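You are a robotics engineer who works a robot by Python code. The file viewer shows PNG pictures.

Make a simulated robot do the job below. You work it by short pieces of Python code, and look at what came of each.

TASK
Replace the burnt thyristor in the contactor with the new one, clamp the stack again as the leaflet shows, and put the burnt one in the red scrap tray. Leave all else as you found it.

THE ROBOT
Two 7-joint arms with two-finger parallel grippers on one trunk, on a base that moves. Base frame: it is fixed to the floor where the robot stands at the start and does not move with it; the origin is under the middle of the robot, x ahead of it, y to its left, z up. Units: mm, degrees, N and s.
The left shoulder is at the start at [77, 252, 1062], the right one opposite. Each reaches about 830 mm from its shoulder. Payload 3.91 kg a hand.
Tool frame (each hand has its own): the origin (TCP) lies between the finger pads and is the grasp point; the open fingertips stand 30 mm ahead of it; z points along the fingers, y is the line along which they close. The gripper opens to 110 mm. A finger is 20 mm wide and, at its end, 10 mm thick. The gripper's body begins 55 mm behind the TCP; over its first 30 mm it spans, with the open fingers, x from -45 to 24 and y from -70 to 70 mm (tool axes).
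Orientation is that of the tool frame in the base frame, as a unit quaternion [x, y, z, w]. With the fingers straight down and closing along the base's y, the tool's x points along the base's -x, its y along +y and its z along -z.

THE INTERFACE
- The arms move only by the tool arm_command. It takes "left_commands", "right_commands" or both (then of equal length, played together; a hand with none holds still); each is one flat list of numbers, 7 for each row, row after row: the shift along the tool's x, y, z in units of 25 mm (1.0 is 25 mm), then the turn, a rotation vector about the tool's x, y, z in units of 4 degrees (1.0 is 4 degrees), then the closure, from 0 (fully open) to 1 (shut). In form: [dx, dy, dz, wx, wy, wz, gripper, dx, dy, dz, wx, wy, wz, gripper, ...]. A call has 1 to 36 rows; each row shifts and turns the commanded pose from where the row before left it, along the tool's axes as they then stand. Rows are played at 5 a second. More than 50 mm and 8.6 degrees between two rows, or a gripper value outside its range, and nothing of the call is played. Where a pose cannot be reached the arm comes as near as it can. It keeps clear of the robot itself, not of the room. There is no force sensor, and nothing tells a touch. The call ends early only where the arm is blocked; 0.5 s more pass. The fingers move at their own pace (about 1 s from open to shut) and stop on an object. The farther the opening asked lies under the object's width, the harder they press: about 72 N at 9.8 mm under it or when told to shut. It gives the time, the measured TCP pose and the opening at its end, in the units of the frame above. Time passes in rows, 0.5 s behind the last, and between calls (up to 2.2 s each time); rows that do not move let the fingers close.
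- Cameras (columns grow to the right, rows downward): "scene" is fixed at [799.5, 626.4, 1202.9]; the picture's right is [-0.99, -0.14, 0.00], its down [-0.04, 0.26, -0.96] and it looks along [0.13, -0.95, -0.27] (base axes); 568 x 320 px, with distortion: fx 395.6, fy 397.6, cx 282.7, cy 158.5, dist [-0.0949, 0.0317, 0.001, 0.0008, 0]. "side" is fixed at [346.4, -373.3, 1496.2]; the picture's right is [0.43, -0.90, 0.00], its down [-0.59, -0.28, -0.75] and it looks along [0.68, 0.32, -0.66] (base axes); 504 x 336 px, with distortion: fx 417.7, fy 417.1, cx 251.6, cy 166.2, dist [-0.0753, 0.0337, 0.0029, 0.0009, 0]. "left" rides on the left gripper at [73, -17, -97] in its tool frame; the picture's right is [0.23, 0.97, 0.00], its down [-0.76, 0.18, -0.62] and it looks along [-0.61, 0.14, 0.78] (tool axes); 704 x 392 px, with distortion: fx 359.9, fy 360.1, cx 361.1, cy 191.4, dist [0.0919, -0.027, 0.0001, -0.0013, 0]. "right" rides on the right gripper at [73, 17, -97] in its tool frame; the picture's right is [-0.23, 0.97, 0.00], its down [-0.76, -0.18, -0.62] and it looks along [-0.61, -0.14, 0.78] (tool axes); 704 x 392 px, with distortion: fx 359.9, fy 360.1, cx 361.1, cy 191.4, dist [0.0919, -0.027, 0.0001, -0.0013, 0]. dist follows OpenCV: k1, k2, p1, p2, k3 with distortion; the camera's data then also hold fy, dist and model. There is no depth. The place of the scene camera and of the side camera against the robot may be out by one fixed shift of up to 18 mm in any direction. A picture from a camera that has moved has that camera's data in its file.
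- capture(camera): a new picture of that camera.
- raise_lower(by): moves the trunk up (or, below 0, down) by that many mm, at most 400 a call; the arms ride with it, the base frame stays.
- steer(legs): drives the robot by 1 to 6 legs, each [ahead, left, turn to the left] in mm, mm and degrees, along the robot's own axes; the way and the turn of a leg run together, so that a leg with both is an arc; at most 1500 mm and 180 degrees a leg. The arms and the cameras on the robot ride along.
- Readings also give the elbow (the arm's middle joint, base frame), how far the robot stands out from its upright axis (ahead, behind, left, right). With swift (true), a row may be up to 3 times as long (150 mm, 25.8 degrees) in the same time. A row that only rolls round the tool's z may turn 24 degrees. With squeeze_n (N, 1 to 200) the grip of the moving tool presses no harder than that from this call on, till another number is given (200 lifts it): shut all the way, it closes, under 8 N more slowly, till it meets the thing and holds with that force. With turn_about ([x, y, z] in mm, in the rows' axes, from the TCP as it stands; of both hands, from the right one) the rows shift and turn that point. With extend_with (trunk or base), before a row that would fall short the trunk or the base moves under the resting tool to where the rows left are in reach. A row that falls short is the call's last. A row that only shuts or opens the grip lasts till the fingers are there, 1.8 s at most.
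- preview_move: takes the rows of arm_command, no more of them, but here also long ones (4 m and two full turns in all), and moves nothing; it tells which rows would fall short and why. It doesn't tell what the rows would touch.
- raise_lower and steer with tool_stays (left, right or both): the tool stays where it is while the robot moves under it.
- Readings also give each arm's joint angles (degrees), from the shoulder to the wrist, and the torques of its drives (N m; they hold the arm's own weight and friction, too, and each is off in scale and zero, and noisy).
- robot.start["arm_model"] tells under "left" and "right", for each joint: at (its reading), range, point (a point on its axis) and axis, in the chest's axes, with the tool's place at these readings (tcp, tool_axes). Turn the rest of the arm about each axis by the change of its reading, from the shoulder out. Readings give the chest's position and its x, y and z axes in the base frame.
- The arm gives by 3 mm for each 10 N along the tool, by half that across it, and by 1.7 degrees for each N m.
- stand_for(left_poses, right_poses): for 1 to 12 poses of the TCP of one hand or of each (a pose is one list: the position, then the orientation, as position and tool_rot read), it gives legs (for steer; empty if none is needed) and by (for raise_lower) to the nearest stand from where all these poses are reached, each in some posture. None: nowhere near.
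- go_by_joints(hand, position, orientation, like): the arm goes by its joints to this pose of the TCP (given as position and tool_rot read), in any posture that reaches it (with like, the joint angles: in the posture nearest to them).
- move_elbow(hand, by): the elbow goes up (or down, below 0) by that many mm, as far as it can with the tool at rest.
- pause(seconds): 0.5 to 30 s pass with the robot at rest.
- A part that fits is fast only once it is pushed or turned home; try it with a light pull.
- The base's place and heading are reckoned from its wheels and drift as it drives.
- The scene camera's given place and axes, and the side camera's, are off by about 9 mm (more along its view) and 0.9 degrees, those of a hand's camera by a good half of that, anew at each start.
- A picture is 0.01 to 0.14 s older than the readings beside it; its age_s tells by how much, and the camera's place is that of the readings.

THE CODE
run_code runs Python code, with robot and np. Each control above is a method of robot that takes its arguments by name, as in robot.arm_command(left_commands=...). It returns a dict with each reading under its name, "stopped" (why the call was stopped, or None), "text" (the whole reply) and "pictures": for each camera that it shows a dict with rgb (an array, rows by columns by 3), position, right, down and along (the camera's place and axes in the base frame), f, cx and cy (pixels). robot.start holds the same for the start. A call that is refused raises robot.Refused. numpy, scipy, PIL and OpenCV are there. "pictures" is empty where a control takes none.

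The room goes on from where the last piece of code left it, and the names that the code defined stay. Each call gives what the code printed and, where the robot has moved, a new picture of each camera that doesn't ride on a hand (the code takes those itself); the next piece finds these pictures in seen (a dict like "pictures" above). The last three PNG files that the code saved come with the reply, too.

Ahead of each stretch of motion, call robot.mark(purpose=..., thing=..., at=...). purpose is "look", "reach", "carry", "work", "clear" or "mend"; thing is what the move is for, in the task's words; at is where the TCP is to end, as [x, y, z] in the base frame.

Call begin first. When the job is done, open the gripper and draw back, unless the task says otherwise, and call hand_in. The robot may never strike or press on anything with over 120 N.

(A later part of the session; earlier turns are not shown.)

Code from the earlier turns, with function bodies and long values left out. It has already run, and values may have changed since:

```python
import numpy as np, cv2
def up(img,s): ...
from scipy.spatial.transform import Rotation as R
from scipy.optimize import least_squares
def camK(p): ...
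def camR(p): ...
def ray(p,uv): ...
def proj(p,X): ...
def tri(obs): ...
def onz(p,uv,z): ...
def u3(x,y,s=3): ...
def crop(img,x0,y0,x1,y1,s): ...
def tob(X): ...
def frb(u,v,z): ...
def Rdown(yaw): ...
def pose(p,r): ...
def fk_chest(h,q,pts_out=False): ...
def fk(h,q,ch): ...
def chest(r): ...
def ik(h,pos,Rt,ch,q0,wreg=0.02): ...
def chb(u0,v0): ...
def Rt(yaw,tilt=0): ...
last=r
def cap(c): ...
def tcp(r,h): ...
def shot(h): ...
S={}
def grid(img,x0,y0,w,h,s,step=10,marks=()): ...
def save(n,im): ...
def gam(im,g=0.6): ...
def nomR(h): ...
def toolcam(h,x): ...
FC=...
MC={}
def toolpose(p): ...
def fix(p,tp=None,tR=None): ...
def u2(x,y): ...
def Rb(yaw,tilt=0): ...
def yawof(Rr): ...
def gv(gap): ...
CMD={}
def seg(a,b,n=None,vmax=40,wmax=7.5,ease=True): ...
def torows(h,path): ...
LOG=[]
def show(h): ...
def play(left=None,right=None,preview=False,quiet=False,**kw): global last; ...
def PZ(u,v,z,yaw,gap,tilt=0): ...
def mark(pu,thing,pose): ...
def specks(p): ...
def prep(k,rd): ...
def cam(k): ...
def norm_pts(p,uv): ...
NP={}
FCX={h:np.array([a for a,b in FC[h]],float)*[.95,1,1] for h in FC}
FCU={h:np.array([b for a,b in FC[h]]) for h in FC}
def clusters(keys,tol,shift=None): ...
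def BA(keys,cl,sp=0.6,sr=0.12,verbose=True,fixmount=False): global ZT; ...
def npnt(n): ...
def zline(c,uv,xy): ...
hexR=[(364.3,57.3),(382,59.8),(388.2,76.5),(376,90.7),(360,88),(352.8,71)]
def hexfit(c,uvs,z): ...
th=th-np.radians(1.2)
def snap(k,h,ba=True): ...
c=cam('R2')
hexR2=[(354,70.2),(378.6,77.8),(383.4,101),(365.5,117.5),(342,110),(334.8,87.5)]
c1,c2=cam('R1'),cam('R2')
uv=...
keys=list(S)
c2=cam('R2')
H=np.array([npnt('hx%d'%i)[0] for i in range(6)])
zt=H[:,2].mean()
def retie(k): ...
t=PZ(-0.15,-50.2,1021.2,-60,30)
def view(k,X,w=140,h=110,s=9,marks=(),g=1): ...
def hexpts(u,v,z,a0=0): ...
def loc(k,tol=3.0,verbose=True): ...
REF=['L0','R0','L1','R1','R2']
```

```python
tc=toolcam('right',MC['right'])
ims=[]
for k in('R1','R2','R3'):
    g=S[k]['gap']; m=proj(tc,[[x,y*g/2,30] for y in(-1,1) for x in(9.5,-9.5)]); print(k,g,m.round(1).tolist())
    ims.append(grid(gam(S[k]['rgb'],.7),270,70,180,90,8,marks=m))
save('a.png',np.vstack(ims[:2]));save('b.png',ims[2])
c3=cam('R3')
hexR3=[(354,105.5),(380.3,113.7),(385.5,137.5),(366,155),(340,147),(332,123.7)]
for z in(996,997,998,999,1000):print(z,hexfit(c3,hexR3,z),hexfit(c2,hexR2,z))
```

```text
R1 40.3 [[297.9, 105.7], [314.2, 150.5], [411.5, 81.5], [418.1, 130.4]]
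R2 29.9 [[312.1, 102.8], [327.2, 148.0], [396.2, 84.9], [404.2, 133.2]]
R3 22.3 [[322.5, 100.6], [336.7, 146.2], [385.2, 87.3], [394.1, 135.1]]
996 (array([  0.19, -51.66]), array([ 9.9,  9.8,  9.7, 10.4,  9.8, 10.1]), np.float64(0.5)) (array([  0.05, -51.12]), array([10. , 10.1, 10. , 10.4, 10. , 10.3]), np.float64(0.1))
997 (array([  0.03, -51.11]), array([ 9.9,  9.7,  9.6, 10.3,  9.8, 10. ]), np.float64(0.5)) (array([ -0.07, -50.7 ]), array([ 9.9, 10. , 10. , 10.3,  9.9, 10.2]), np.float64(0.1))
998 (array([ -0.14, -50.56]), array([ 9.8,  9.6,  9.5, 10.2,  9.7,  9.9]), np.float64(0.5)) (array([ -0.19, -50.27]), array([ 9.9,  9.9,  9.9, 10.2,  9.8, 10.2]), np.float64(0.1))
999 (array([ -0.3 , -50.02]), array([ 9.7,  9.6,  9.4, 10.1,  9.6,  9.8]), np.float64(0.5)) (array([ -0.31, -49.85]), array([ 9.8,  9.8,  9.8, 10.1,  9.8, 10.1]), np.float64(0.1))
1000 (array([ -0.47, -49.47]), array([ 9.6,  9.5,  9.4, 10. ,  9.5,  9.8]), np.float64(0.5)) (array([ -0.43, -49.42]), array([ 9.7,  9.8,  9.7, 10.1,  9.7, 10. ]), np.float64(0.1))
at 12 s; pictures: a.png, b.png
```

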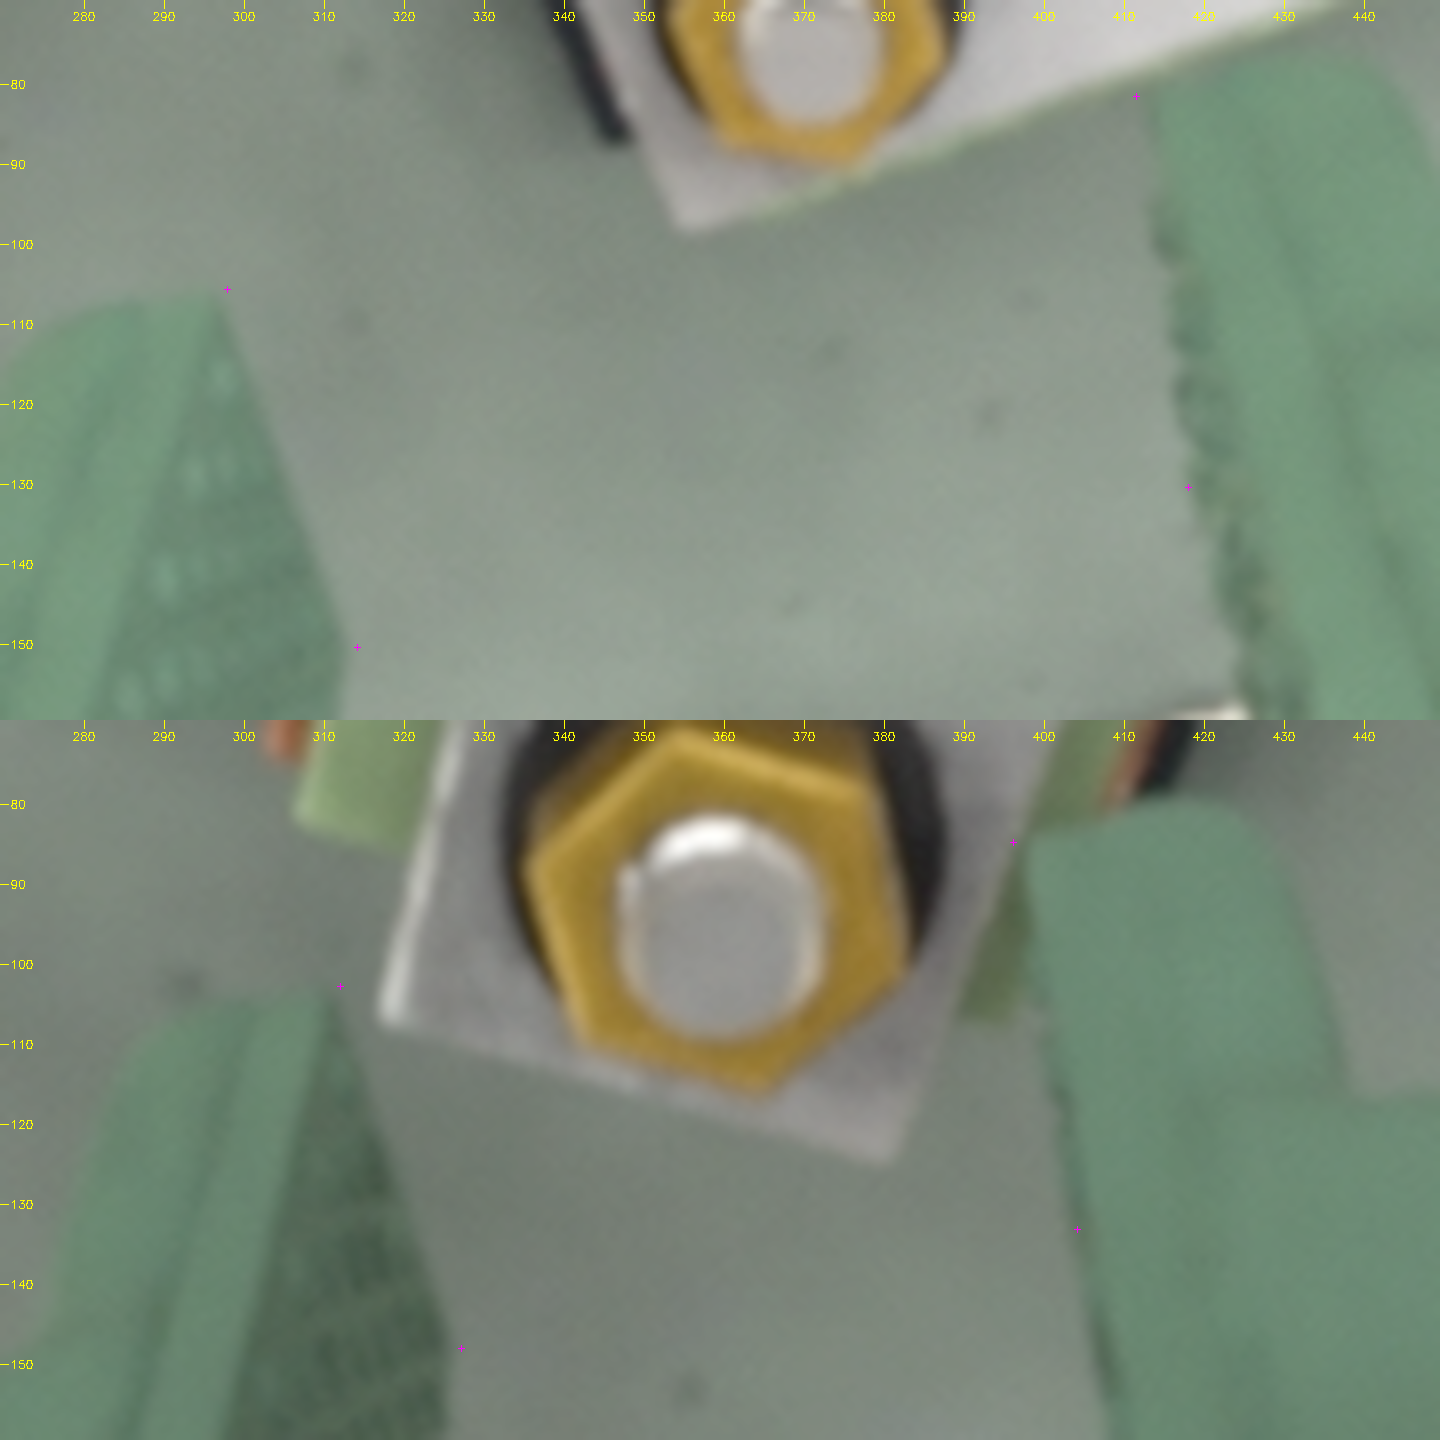

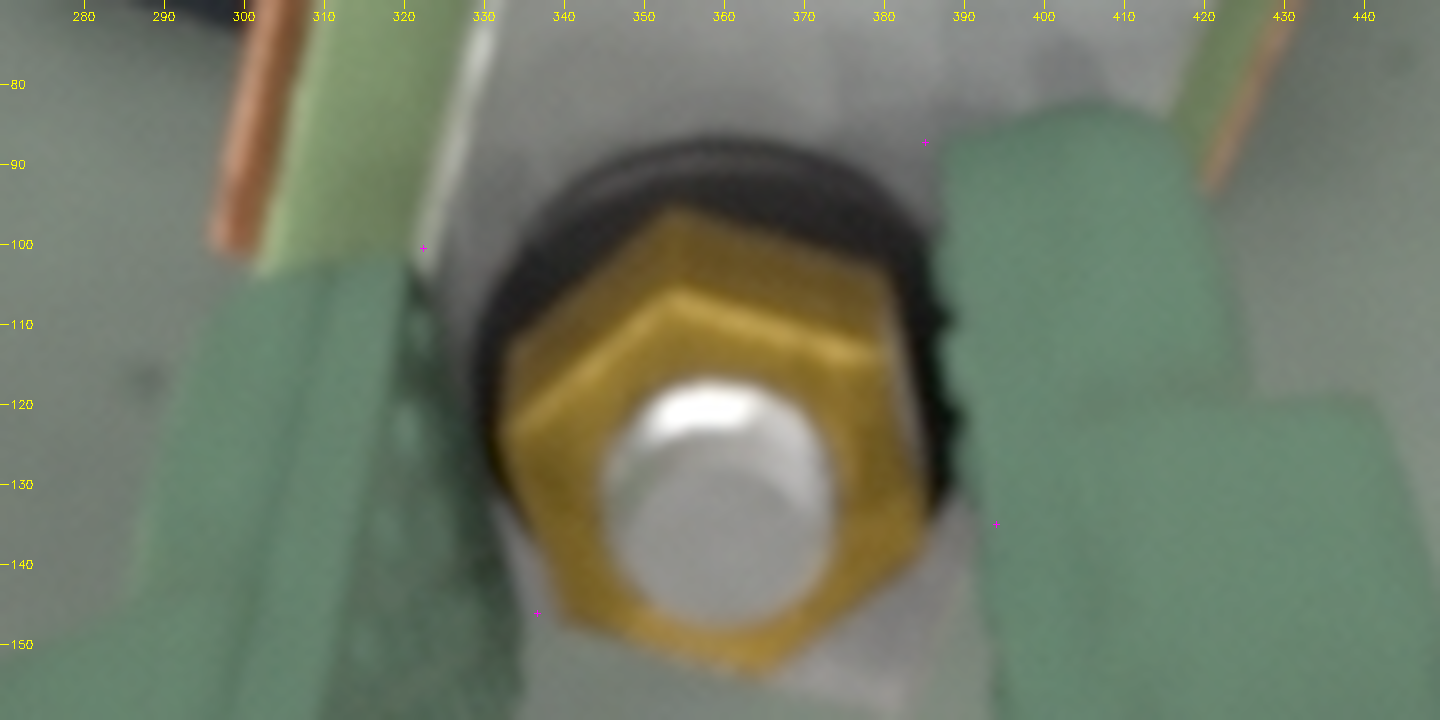

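```python
FO={'left':[(109.9,np.sign(a[1]),np.sign(a[0]),b) for a,b in FC['left']],'right':[(109.9,np.sign(a[1]),np.sign(a[0]),b) for a,b in FC['right']]}
FO['right']+=[(40.3,-1,1,(296.2,105.8)),(40.3,-1,-1,(312.8,150.3)),(40.3,1,1,(412.8,81)),(29.9,-1,1,(310.3,103)),(29.9,-1,-1,(325.8,148)),(29.9,1,1,(397.7,84.2)),(22.3,-1,1,(320.3,101)),(22.3,1,1,(387.4,86.5)),(22.3,-1,-1,(335,146))]
def fx(h,dl,w): return np.array([[sx*w,sy*(g+dl)/2,30] for g,sy,sx,uv in FO[h]])
uv=np.array([o[3] for o in FO['right']])
o=least_squares(lambda x:np.r_[((proj(toolcam('right',x),fx('right',x[6],x[7]))-uv)/.4).ravel(),(x[3:6]-MC['right'][3:])/.15],np.r_[MC['right'],0,9.5]); print(o.x.round(2),(o.fun*.4).round(1))
DL,PW=o.x[6:8]
for h in FO: FCX[h]=fx(h,DL,PW);FCU[h]=np.array([o[3] for o in FO[h]])
for i in range(6): NP['hx%d'%i]['R3']=hexR3[hexR2.index(NP['hx%d'%i]['R2'])]
NP['studR']['R3']=(359.5,137.5); NP['barRB']['R3']=(382.6,159.3)
keys=list(S)
BA(keys,clusters(keys,4),verbose=False);BA(keys,clusters(keys,2.5))
for n in NP: print(n,npnt(n)[0].round(1),npnt(n)[1])
H=np.array([npnt('hx%d'%i)[0] for i in range(6)]);print(H.mean(0)); zt=H[:,2].mean()
c3=cam('R3');print('hand',tob(S['R3']['p1']).round(2),hexfit(c3,hexR3,zt))
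print('nut bottom',zline(c3,(354.2,95.3),onz(c3,hexR3[0],zt)),zline(c3,(379.8,103.3),onz(c3,hexR3[1],zt)))
```

```text
[-11.85  -2.31   6.48   0.41  -0.24   0.57   1.72   9.64] [ 0.1  0.  -0.2 -0.2 -0.1 -0.3 -0.1 -0.2  0.2 -0.  -0.   0.2  0.2  0.  -0.  -0.1 -0.3  0.1  0.2  0.1  0.2 -0.2 -0.3  0.2 -0.1  0.3  0.1  0.   0.1]
n 77 speck med 0.04 named 0.27 fing 0.33 ZT 850.4+-1.2
[[  6.08   0.16  -6.11  -0.6   -0.27  -0.41]
 [-11.65  -2.34   6.6    0.51  -0.26   0.51]] [0.37 0.42 0.31 0.14 0.13 0.08 0.28 0.24 0.22 0.12 0.1  0.07]
L0 [ 0.14 -0.06  0.14 -0.   -0.03  0.03]
R0 [-0.01 -0.07 -0.21 -0.04  0.01 -0.02]
L1 [-0.17  0.17 -0.15  0.02  0.06  0.01]
R1 [ 0.1  -0.8   0.07  0.05  0.04 -0.01]
R2 [-0.11  0.16  0.1  -0.03 -0.04 -0.06]
R3 [ 0.05  0.6   0.05 -0.02 -0.03  0.01]
barRF [-15.5 -66.4 987.8] [0.2 0.2 0.1]
barRB [ 14.7 -66.3 987.6] [0.5 0.2 0.1 0.2]
barLB [ 14.1  65.4 988.9] [0.1 0.2 0. ]
barLF [-15.4  65.5 988.5] [0. 0.]
studR [  -0.4  -50.  1003.2] [0.  0.1 0.3 0.2]
hx0 [-10.6 -50.2 999.1] [0.1 0.1 0.1]
hx1 [ -5.2 -41.7 998.1] [0.3 0.1 0.2]
hx2 [  4.3 -41.3 999.4] [0.2 0.3 0.1]
hx3 [  9.8 -50.5 997.9] [0.4 0.1 0.3]
hx4 [  4.7 -58.7 999.5] [0.1 0.1 0.1]
hx5 [ -5.3 -59.2 997.9] [0.2 0.1 0.2]
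[ -0.39432631 -50.27668533 998.65179135]
hand [  -0.78  -49.35 1020.86] (array([ -0.37, -50.27]), array([ 9.9,  9.8,  9.6, 10.4,  9.8, 10. ]), np.float64(0.4))
nut bottom (np.float64(990.8), np.float64(0.1)) (np.float64(990.8), np.float64(0.1))
at 12 s; pictures: none, as the robot has not moved
```

```python
REF.append('R3')
retie('R3')
NR_=(-0.4,-50.2)
cur=CMD['right']
t=PZ(*NR_,1023.7,-60,29)
mark('mend','right nut',t)
r=play(right=[[cur[0],cur[1],gv(29)],t,t,PZ(*NR_,1023.7,-60,0)])
snap('R4','right'); loc('R4')
save('a.png',view('R4',frb(0,-50,995),marks=hexpts(*NR_,998.7),g=.7))
save('b.png',crop(cap('scene')['rgb'],225,135,295,200,12))
```

```text
right t 13.5 cmd [  -0.4  -50.2 1023.7] rd-cmd [-0.2 -0.8  1.4] fk-cmd [-0.1 -1.6  0.6] yaw -59.9 rot [ 0.32 -0.33  0.09] gap 15.7 q [112, 21, -96, 105, -87, 84, -34] tq [13.76, -0.16, 8.12, -0.81, -0.15, -0.09, -0.02]
R4 n 20 at [  -0.48  -51.04 1024.62] err [-0.08 -0.84  0.92] yaw -59.8 rot [ 0.33 -0.39  0.15] e [ 0.07  0.23 -0.09  0.03 -0.03  0.01]
at 14 s; pictures: scene, side, a.png, b.png
```

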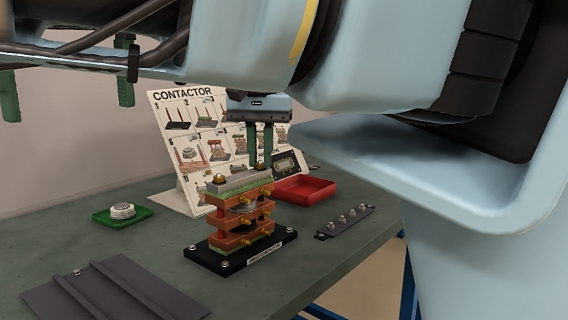

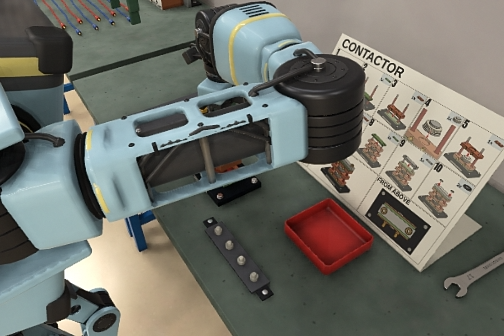

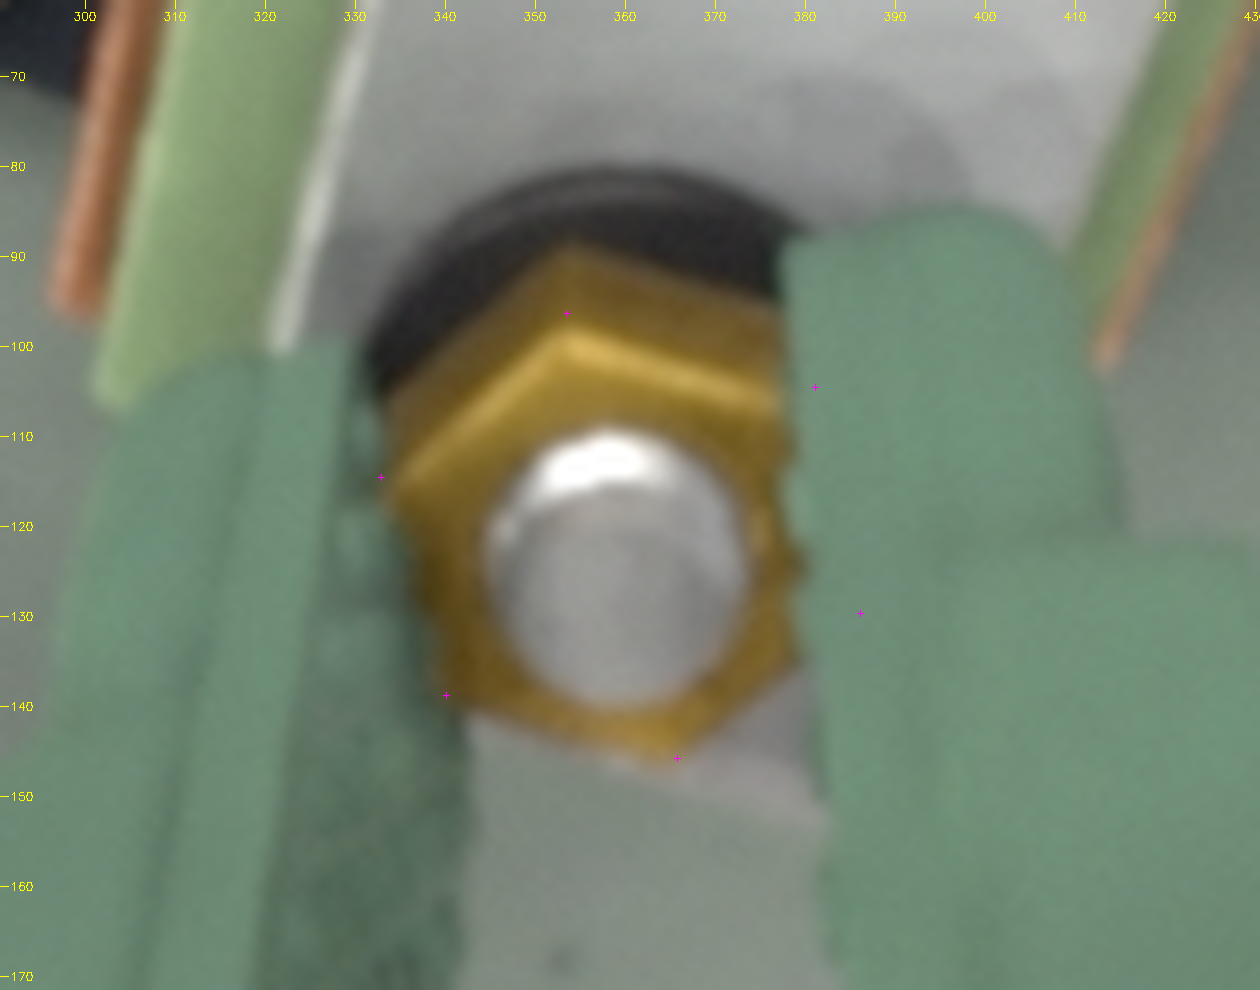

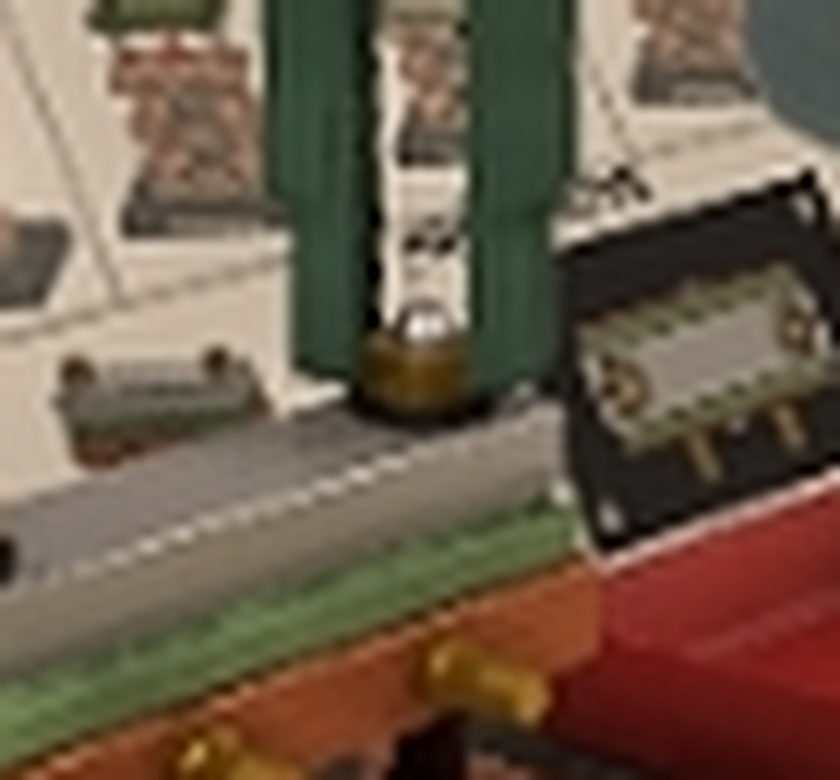

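```python
def blend(k,gain=0.3):
    h=S[k]['hand']; CMD[h][0]=CMD[h][0]+gain*(S[k]['p1']-S[k]['cmd'][0]); CMD[h][1]=R.from_rotvec(gain*(S[k]['R1']*S[k]['cmd'][1].inv()).as_rotvec())*CMD[h][1]
blend('R4',0.4)
path=[PZ(*NR_,1024.1,y,0) for y in(-56,-49,-40,-30)]
mark('work','right nut',path[-1])
r=play(right=path)
snap('R5','right'); loc('R5')
save('a.png',view('R5',frb(0,-50,995),marks=hexpts(*NR_,998.7,30),g=.7))
```

```text
right t 14.7 cmd [  -0.4  -50.2 1024.1] rd-cmd [-0.1 -0.3  1. ] fk-cmd [-0.2 -0.8  0.1] yaw -30.1 rot [ 0.1  -0.06 -0.06] gap 15.7 q [111, 21, -95, 105, -87, 85, -64] tq [12.6, 0.19, 7.17, 0.34, 0.01, 0.16, -0.07]
R5 n 35 at [  -0.18  -50.5  1024.79] err [ 0.22 -0.3   0.69] yaw -30.1 rot [ 0.11 -0.08 -0.06] e [ 0.11  0.12 -0.14  0.01 -0.02 -0.04]
at 15 s; pictures: scene, side, a.png
```

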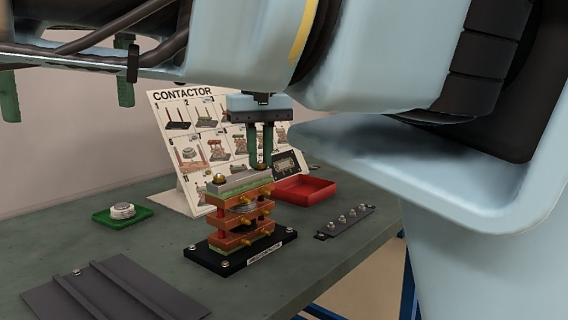

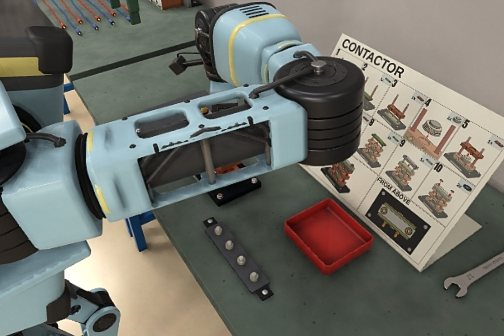

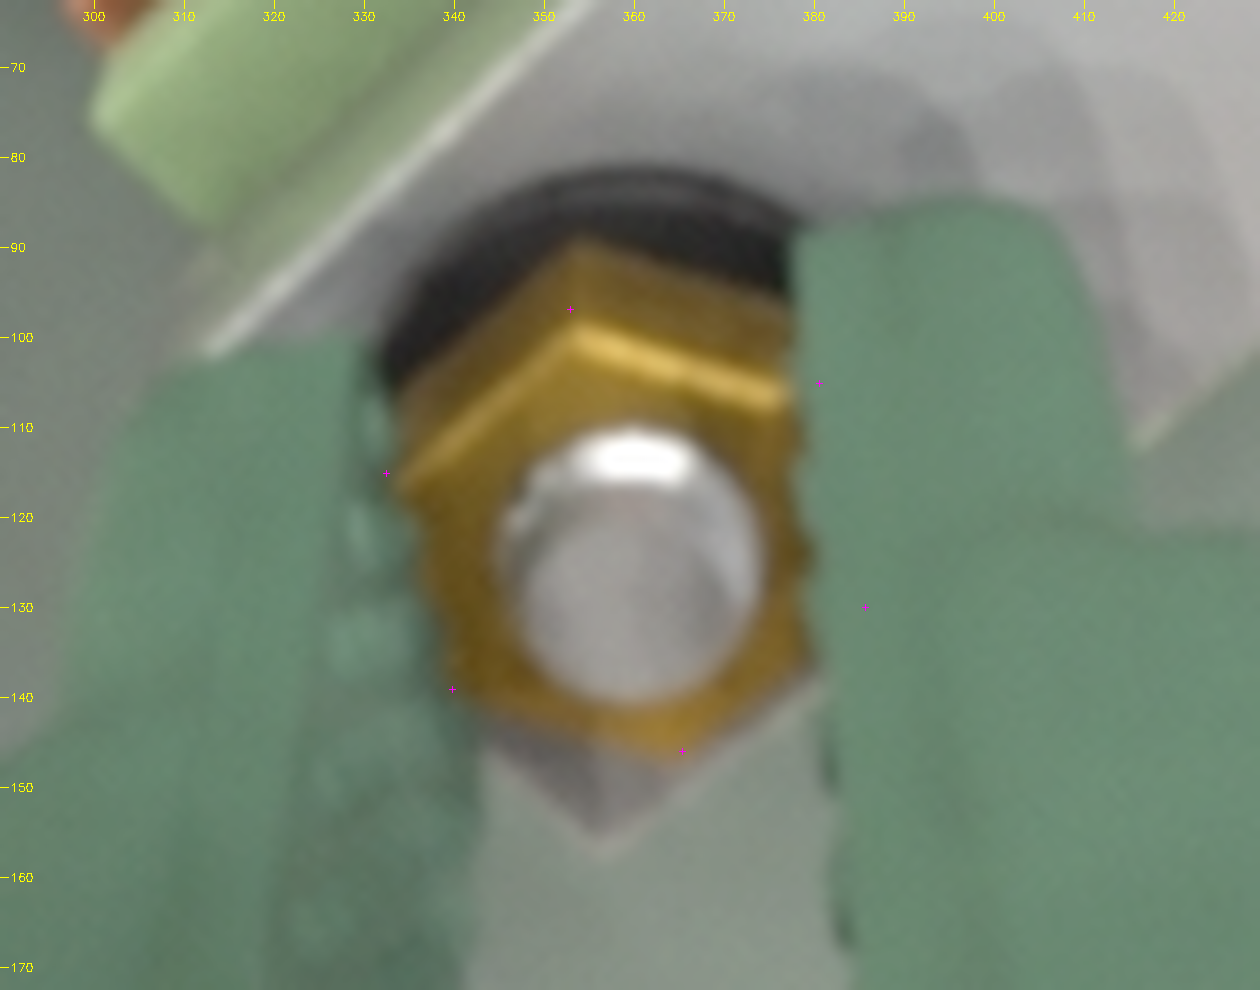

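```python
_torows=torows
def torows(h,path): return [round(x,6)+0.0 for x in _torows(h,path)]
def roll(uv,z0,z1,y0,y1,gap):
    d=y1-y0; s=np.sign(d); n=int(np.ceil((abs(d)-16)/23.5)); ys=[y0+8*s]+[y0+8*s+(d-16*s)*(i+1)/n for i in range(n)]+[y1]
    zm=(z0+z1)/2
    return [PZ(*uv,zm,y,gap) for y in ys[:-1]]+[PZ(*uv,z1,y1,gap)]
path=roll(NR_,1024.1,1024.4,-30,60,0)+[PZ(*NR_,1024.4,60,28)]
back=roll(NR_,1024.4,1023.8,60,-240,28)
play(right=path+back,preview=True)
mark('work','right nut',path[-1])
r=play(right=path+back)
snap('R6','right'); loc('R6')
save('a.png',view('R6',frb(0,-50,995),marks=hexpts(*NR_,999.2,0),g=.7))
save('b.png',up(S['R6']['rgb'],2))
```

```text
22 rows: every row is in reach
right t 19.7 cmd [  -0.4  -50.2 1023.8] rd-cmd [-0.2 -1.7 -1.1] fk-cmd [-0.1 -0.5 -2.9] yaw 119.6 rot [ 0.08 -0.24 -0.39] gap 27.7 q [114, 20, -100, 105, -85, 81, 146] tq [13.89, 0.16, 7.93, -0.45, 0.08, 0.23, -0.05]
R6 n 21 at [  -0.37  -50.76 1022.12] err [ 0.03 -0.56 -1.68] yaw 119.7 rot [ 0.09 -0.17 -0.33] e [ 0.03  0.25  0.18  0.01 -0.    0.04]
at 20 s; pictures: scene, side, a.png, b.png
```

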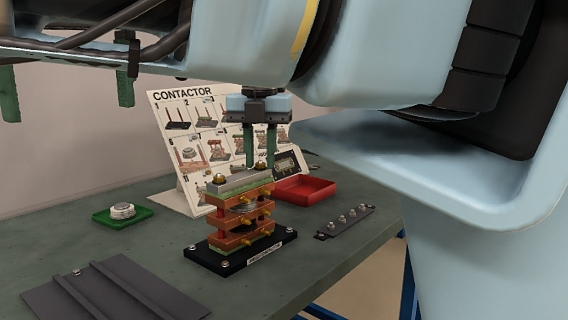

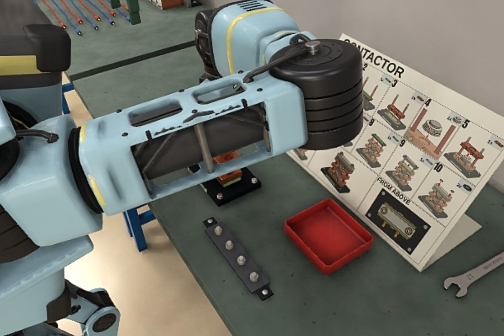

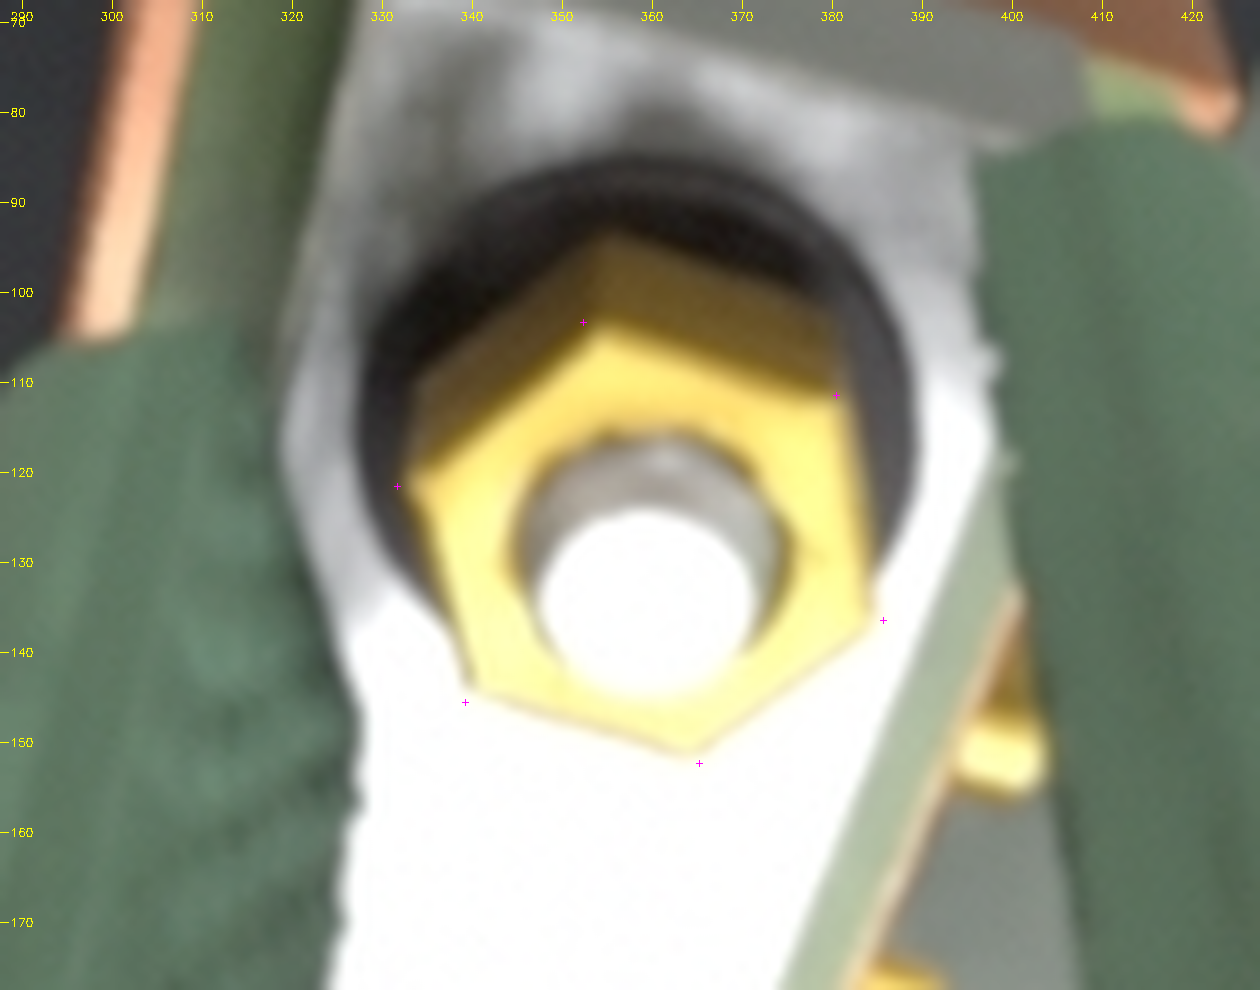

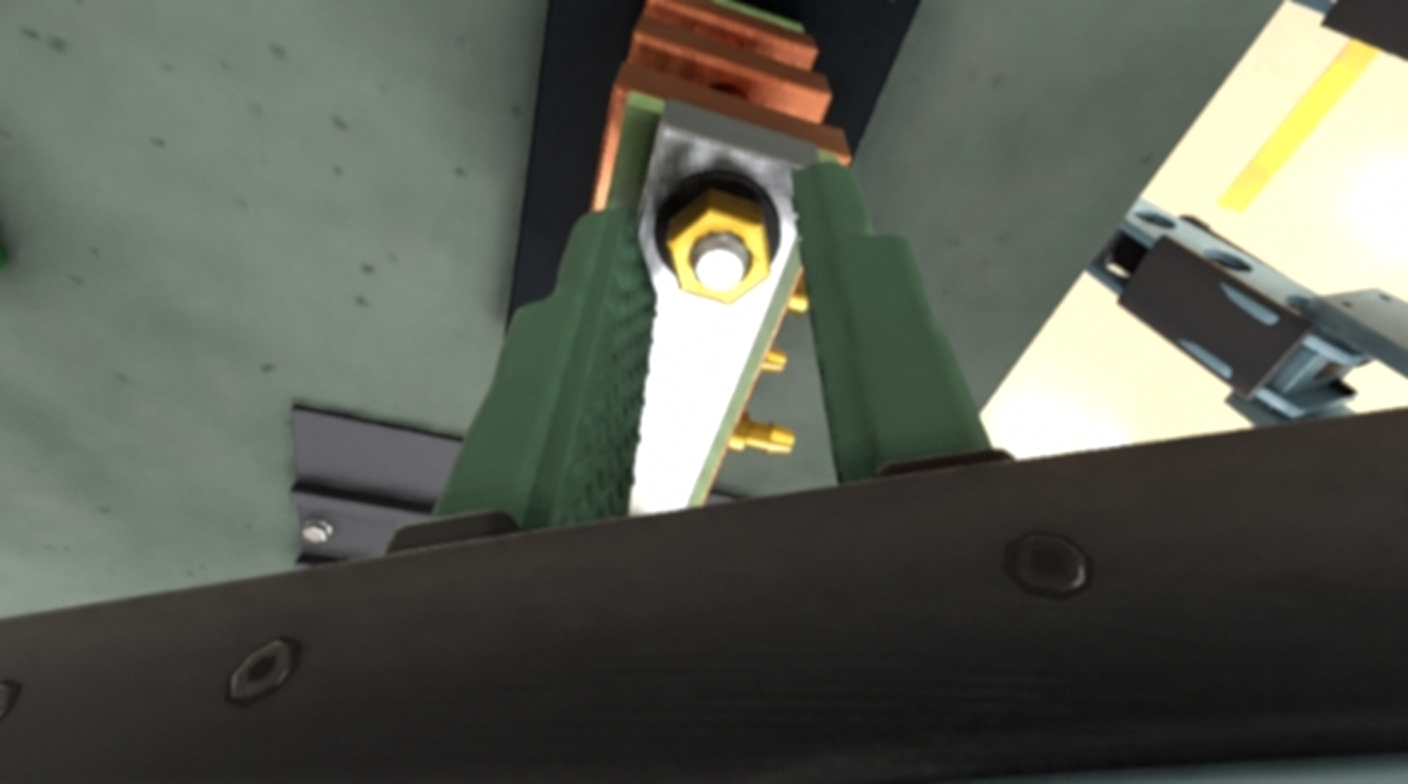

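```python
NP['studR']['R6']=(359.5,134.6)
REF+=['R5','R6']
keys=REF; BA(keys,clusters(keys,4),verbose=False);BA(keys,clusters(keys,2.5))
print(npnt('studR'))
hexR6=[(354.8,103.7),(380.6,112),(385,137),(364.8,151.8),(340,144),(332.8,120.7)]
for z in(998,999,1000): print(hexfit(cam('R6'),hexR6,z))
print([l['chest position'] for l in LOG])
blend('R6',0.7)
turn=120
def zt_(turn): return 990.8+1.5*turn/360+32.7
path=[PZ(*NR_,zt_(turn),-240,28),PZ(*NR_,zt_(turn),-240,0)]+roll(NR_,zt_(turn),zt_(turn+300),-240,60,0)
mark('work','right nut',path[-1])
r=play(right=path); turn+=300
snap('R7','right'); loc('R7')
save('a.png',view('R7',frb(0,-50,995),marks=hexpts(*NR_,998.7+1.5*turn/360,0),g=.7))
```

```text
n 86 speck med 0.04 named 0.26 fing 0.32 ZT 850.0+-0.8
[[  6.09   0.1   -6.09  -0.59  -0.29  -0.42]
 [-11.66  -2.36   6.63   0.51  -0.26   0.51]] [0.34 0.39 0.3  0.12 0.12 0.07 0.2  0.17 0.19 0.09 0.07 0.06]
L0 [ 0.17 -0.11  0.13 -0.   -0.04  0.02]
R0 [-0.12 -0.11 -0.1  -0.05  0.02 -0.04]
L1 [-0.16  0.17 -0.1   0.03  0.06  0.  ]
R1 [ 0.02 -0.87  0.07  0.04  0.04 -0.03]
R2 [-0.17  0.07  0.04 -0.04 -0.03 -0.02]
R3 [-0.01  0.5  -0.04 -0.02 -0.02  0.05]
R5 [ 0.13  0.02 -0.31  0.02 -0.01 -0.05]
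R6 [ 0.14  0.32  0.3   0.01 -0.    0.03]
(array([  -0.45670033,  -50.09384425, 1003.08165186]), array([0. , 0.1, 0.3, 0.2, 0. ]))
(array([ -0.7 , -49.52]), array([ 9.8,  9.8,  9.8,  9.9,  9.7, 10. ]), np.float64(-2.1))
(array([ -0.54, -50.07]), array([9.7, 9.7, 9.7, 9.8, 9.6, 9.9]), np.float64(-2.1))
(array([ -0.39, -50.61]), array([9.6, 9.6, 9.6, 9.7, 9.5, 9.8]), np.float64(-2.1))
[[594.7, 187.6, 1221.6], [593.4, 187.0, 1223.5], [593.3, 187.0, 1223.5], [593.1, 187.0, 1223.5], [593.3, 187.1, 1223.5], [593.0, 188.2, 1224.0]]
right t 23.7 cmd [  -0.4  -50.2 1025.2] rd-cmd [-1.1  0.5 -0.2] fk-cmd [ 1.4 -0.4 -1. ] yaw 60.2 rot [-0.06 -0.25  0.22] gap 15.6 q [109, 21, -94, 105, -88, 86, -154] tq [14.24, 0.63, 9.0, -0.42, -0.2, -0.26, -0.04]
R7 n 13 at [  -0.34  -50.45 1024.6 ] err [ 0.06 -0.25 -0.65] yaw 60.2 rot [-0.04 -0.12  0.23] e [-0.51 -0.19  0.13  0.01  0.06 -0.03]
at 24 s; pictures: scene, side, a.png
```

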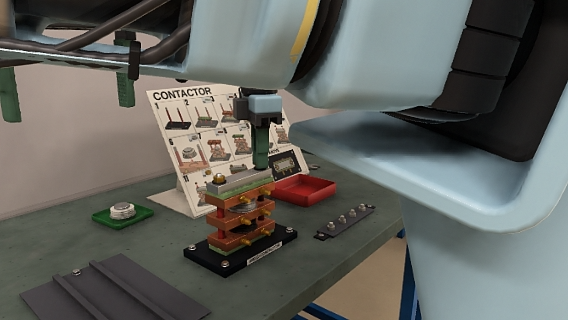

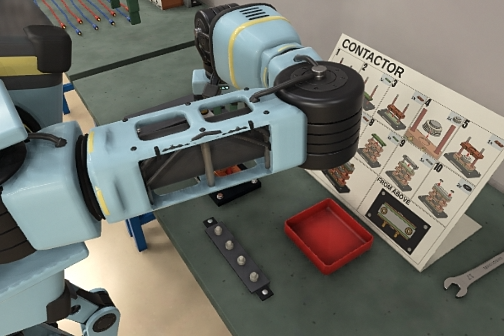

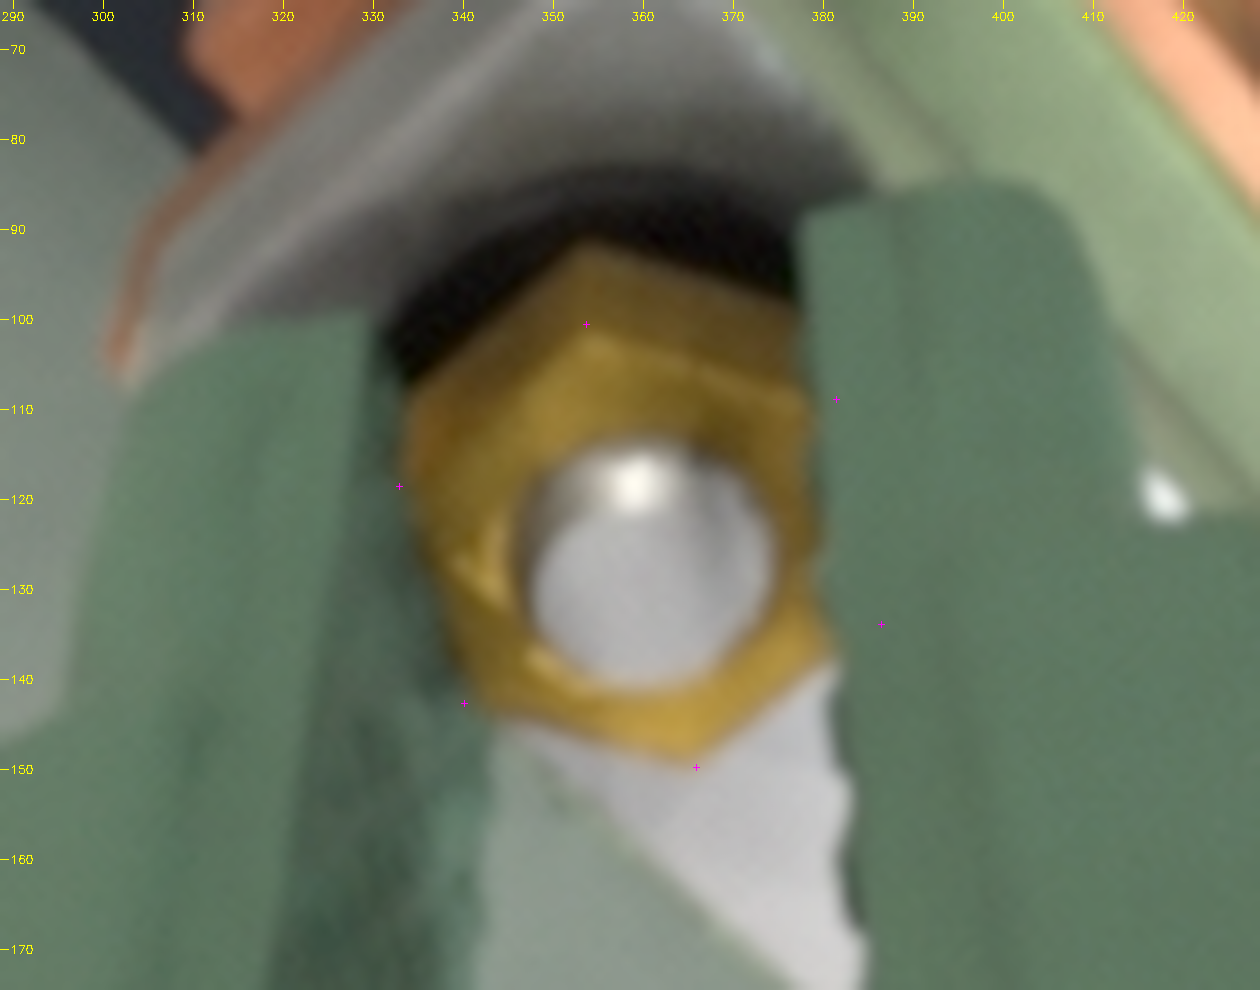

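```python
blend('R7',0.3)
def cycle(uv,turn,ya=-240,yb=60,extra=0,d=300):
    z0,z1=zt_(turn),zt_(turn+d)
    cur=CMD['right']
    path=[[cur[0],cur[1],gv(28)]]+roll(uv,z0,z0,yb,ya,28)+[PZ(*uv,z0,ya,0)]+roll(uv,z0,z1+extra,ya,ya+d,0)
    return path
ims=[]
for i in range(3):
    path=cycle(NR_,turn); mark('work','right nut',path[-1])
    r=play(right=path); turn+=300
    k='R8_%d'%i; snap(k,'right'); loc(k); blend(k,0.3)
    ims.append(view(k,frb(0,-50,995+1.5*turn/360),w=80,h=90,s=6,marks=hexpts(*NR_,998.7+1.5*turn/360,0),g=.7))
    if r['stopped'] or not 14.5<last['right_finger_gap']<16.5: break
save('a.png',np.hstack(ims));save('b.png',crop(cap('scene')['rgb'],225,135,295,200,12));print(turn)
```

```text
right t 31.3 cmd [  -0.4  -50.2 1026.5] rd-cmd [-0.4  0.5 -0.7] fk-cmd [-0.2  0.9  0.1] yaw 60.2 rot [-0.06 -0.25  0.22] gap 15.6 q [110, 21, -94, 105, -88, 87, -154] tq [13.38, 1.11, 7.84, 0.13, 0.04, 0.12, -0.06]
R8_0 n 13 at [  -0.63  -50.03 1026.72] err [-0.23  0.17  0.22] yaw 60.2 rot [-0.06 -0.11  0.19] e [-0.29 -0.56  0.22 -0.04  0.02 -0.05]
right t 38.9 cmd [  -0.4  -50.2 1027.8] rd-cmd [-1.   0.5  1.5] fk-cmd [ 0.1 -0.5  0.4] yaw 60.2 rot [0.11 0.03 0.22] gap 15.6 q [110, 21, -94, 105, -88, 87, -154] tq [14.0, 0.38, 8.1, 0.17, 0.01, 0.09, -0.03]
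R8_1 n 13 at [  -0.83  -50.48 1028.73] err [-0.43 -0.28  0.98] yaw 60.2 rot [0.05 0.05 0.21] e [ 0.11 -0.33  0.05 -0.01  0.   -0.04]
right t 46.5 cmd [  -0.4  -50.2 1029. ] rd-cmd [0.3 1.  2.4] fk-cmd [ 0.5 -0.9  0.3] yaw 60.2 rot [ 0.14 -0.08  0.22] gap 15.6 q [109, 21, -93, 105, -88, 87, -154] tq [12.59, -0.2, 7.15, -0.11, -0.11, 0.23, -0.03]
R8_2 n 13 at [  -0.21  -50.34 1030.17] err [ 0.19 -0.14  1.17] yaw 60.1 rot [ 0.1  -0.06  0.11] e [-0.33  0.01 -0.12  0.03  0.04 -0.05]
1320
at 46 s; pictures: scene, side, a.png, b.png
```

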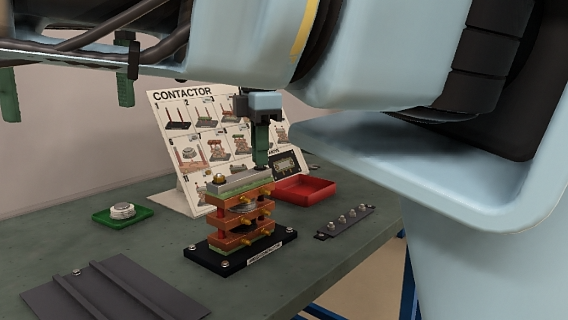

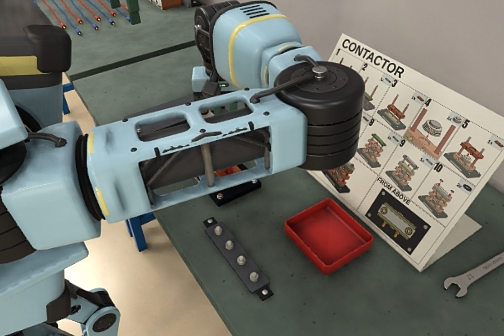

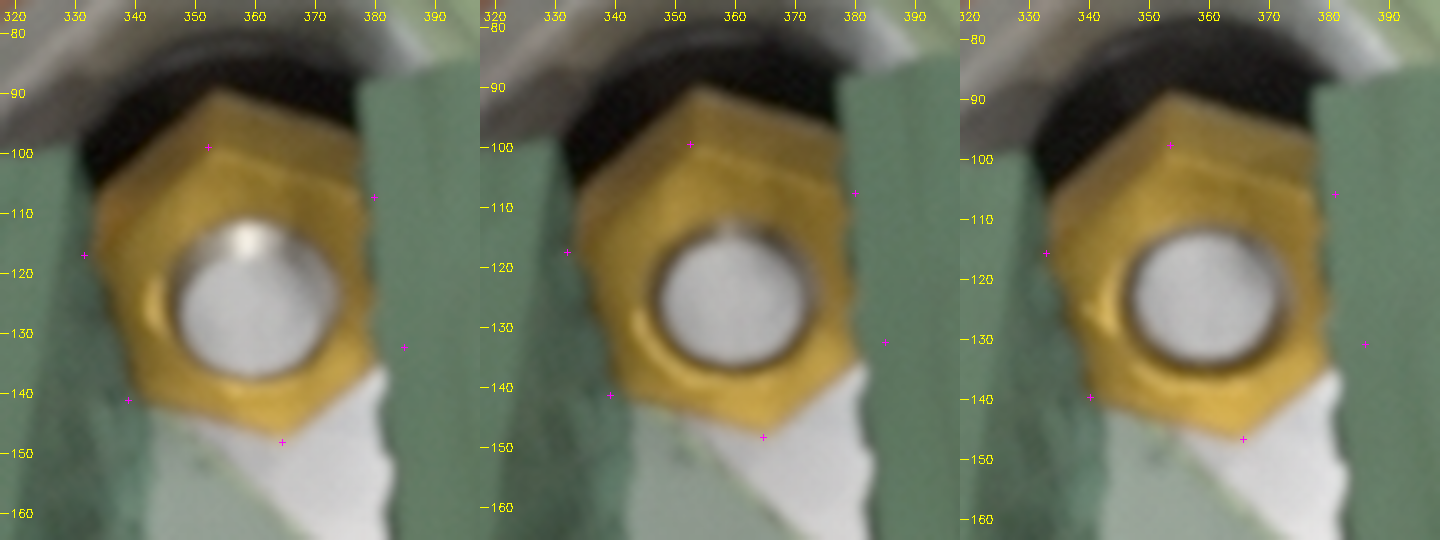

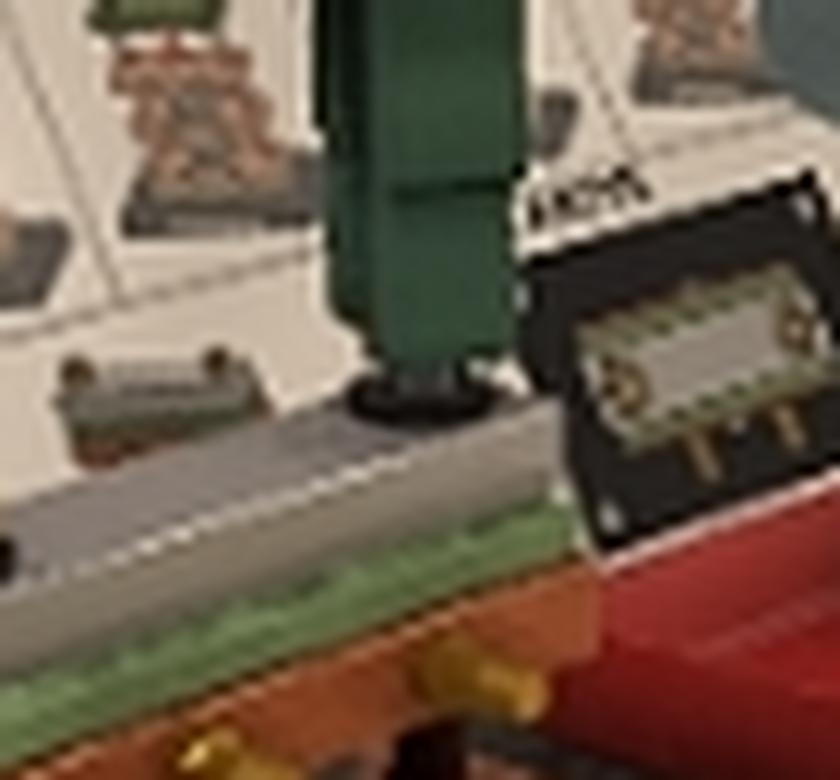

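```python
def step_off(uv,k,extra=3):
    global turn
    path=cycle(uv,turn,extra=extra); mark('work',NUT,path[-1])
    r=play(right=path); turn+=300
    snap(k,'right'); loc(k)
    print('turn',turn,'thread z',zt_(turn))
    return view(k,frb(*uv,995+1.5*turn/360),w=80,h=90,s=8,marks=hexpts(*uv,998.7+1.5*turn/360,0),g=.7)
NUT='right nut'
save('a.png',step_off(NR_,'R9'))
save('b.png',crop(cap('scene')['rgb'],225,135,295,200,12))
```

```text
right t 54.1 cmd [  -0.4  -50.2 1033.2] rd-cmd [-0.   0.5 -0.8] fk-cmd [ 0.2 -1.2  0.4] yaw 60.1 rot [0.11 0.03 0.08] gap 15.6 q [110, 21, -93, 105, -88, 88, -154] tq [13.37, 0.91, 7.71, 0.29, -0.03, 0.07, -0.03]
R9 n 12 at [  -0.87  -50.53 1033.28] err [-0.47 -0.33  0.03] yaw 60.0 rot [0.06 0.   0.03] e [-0.26 -0.1   0.27 -0.   -0.01 -0.02]
turn 1620 thread z 1030.25
at 54 s; pictures: scene, side, a.png, b.png
```

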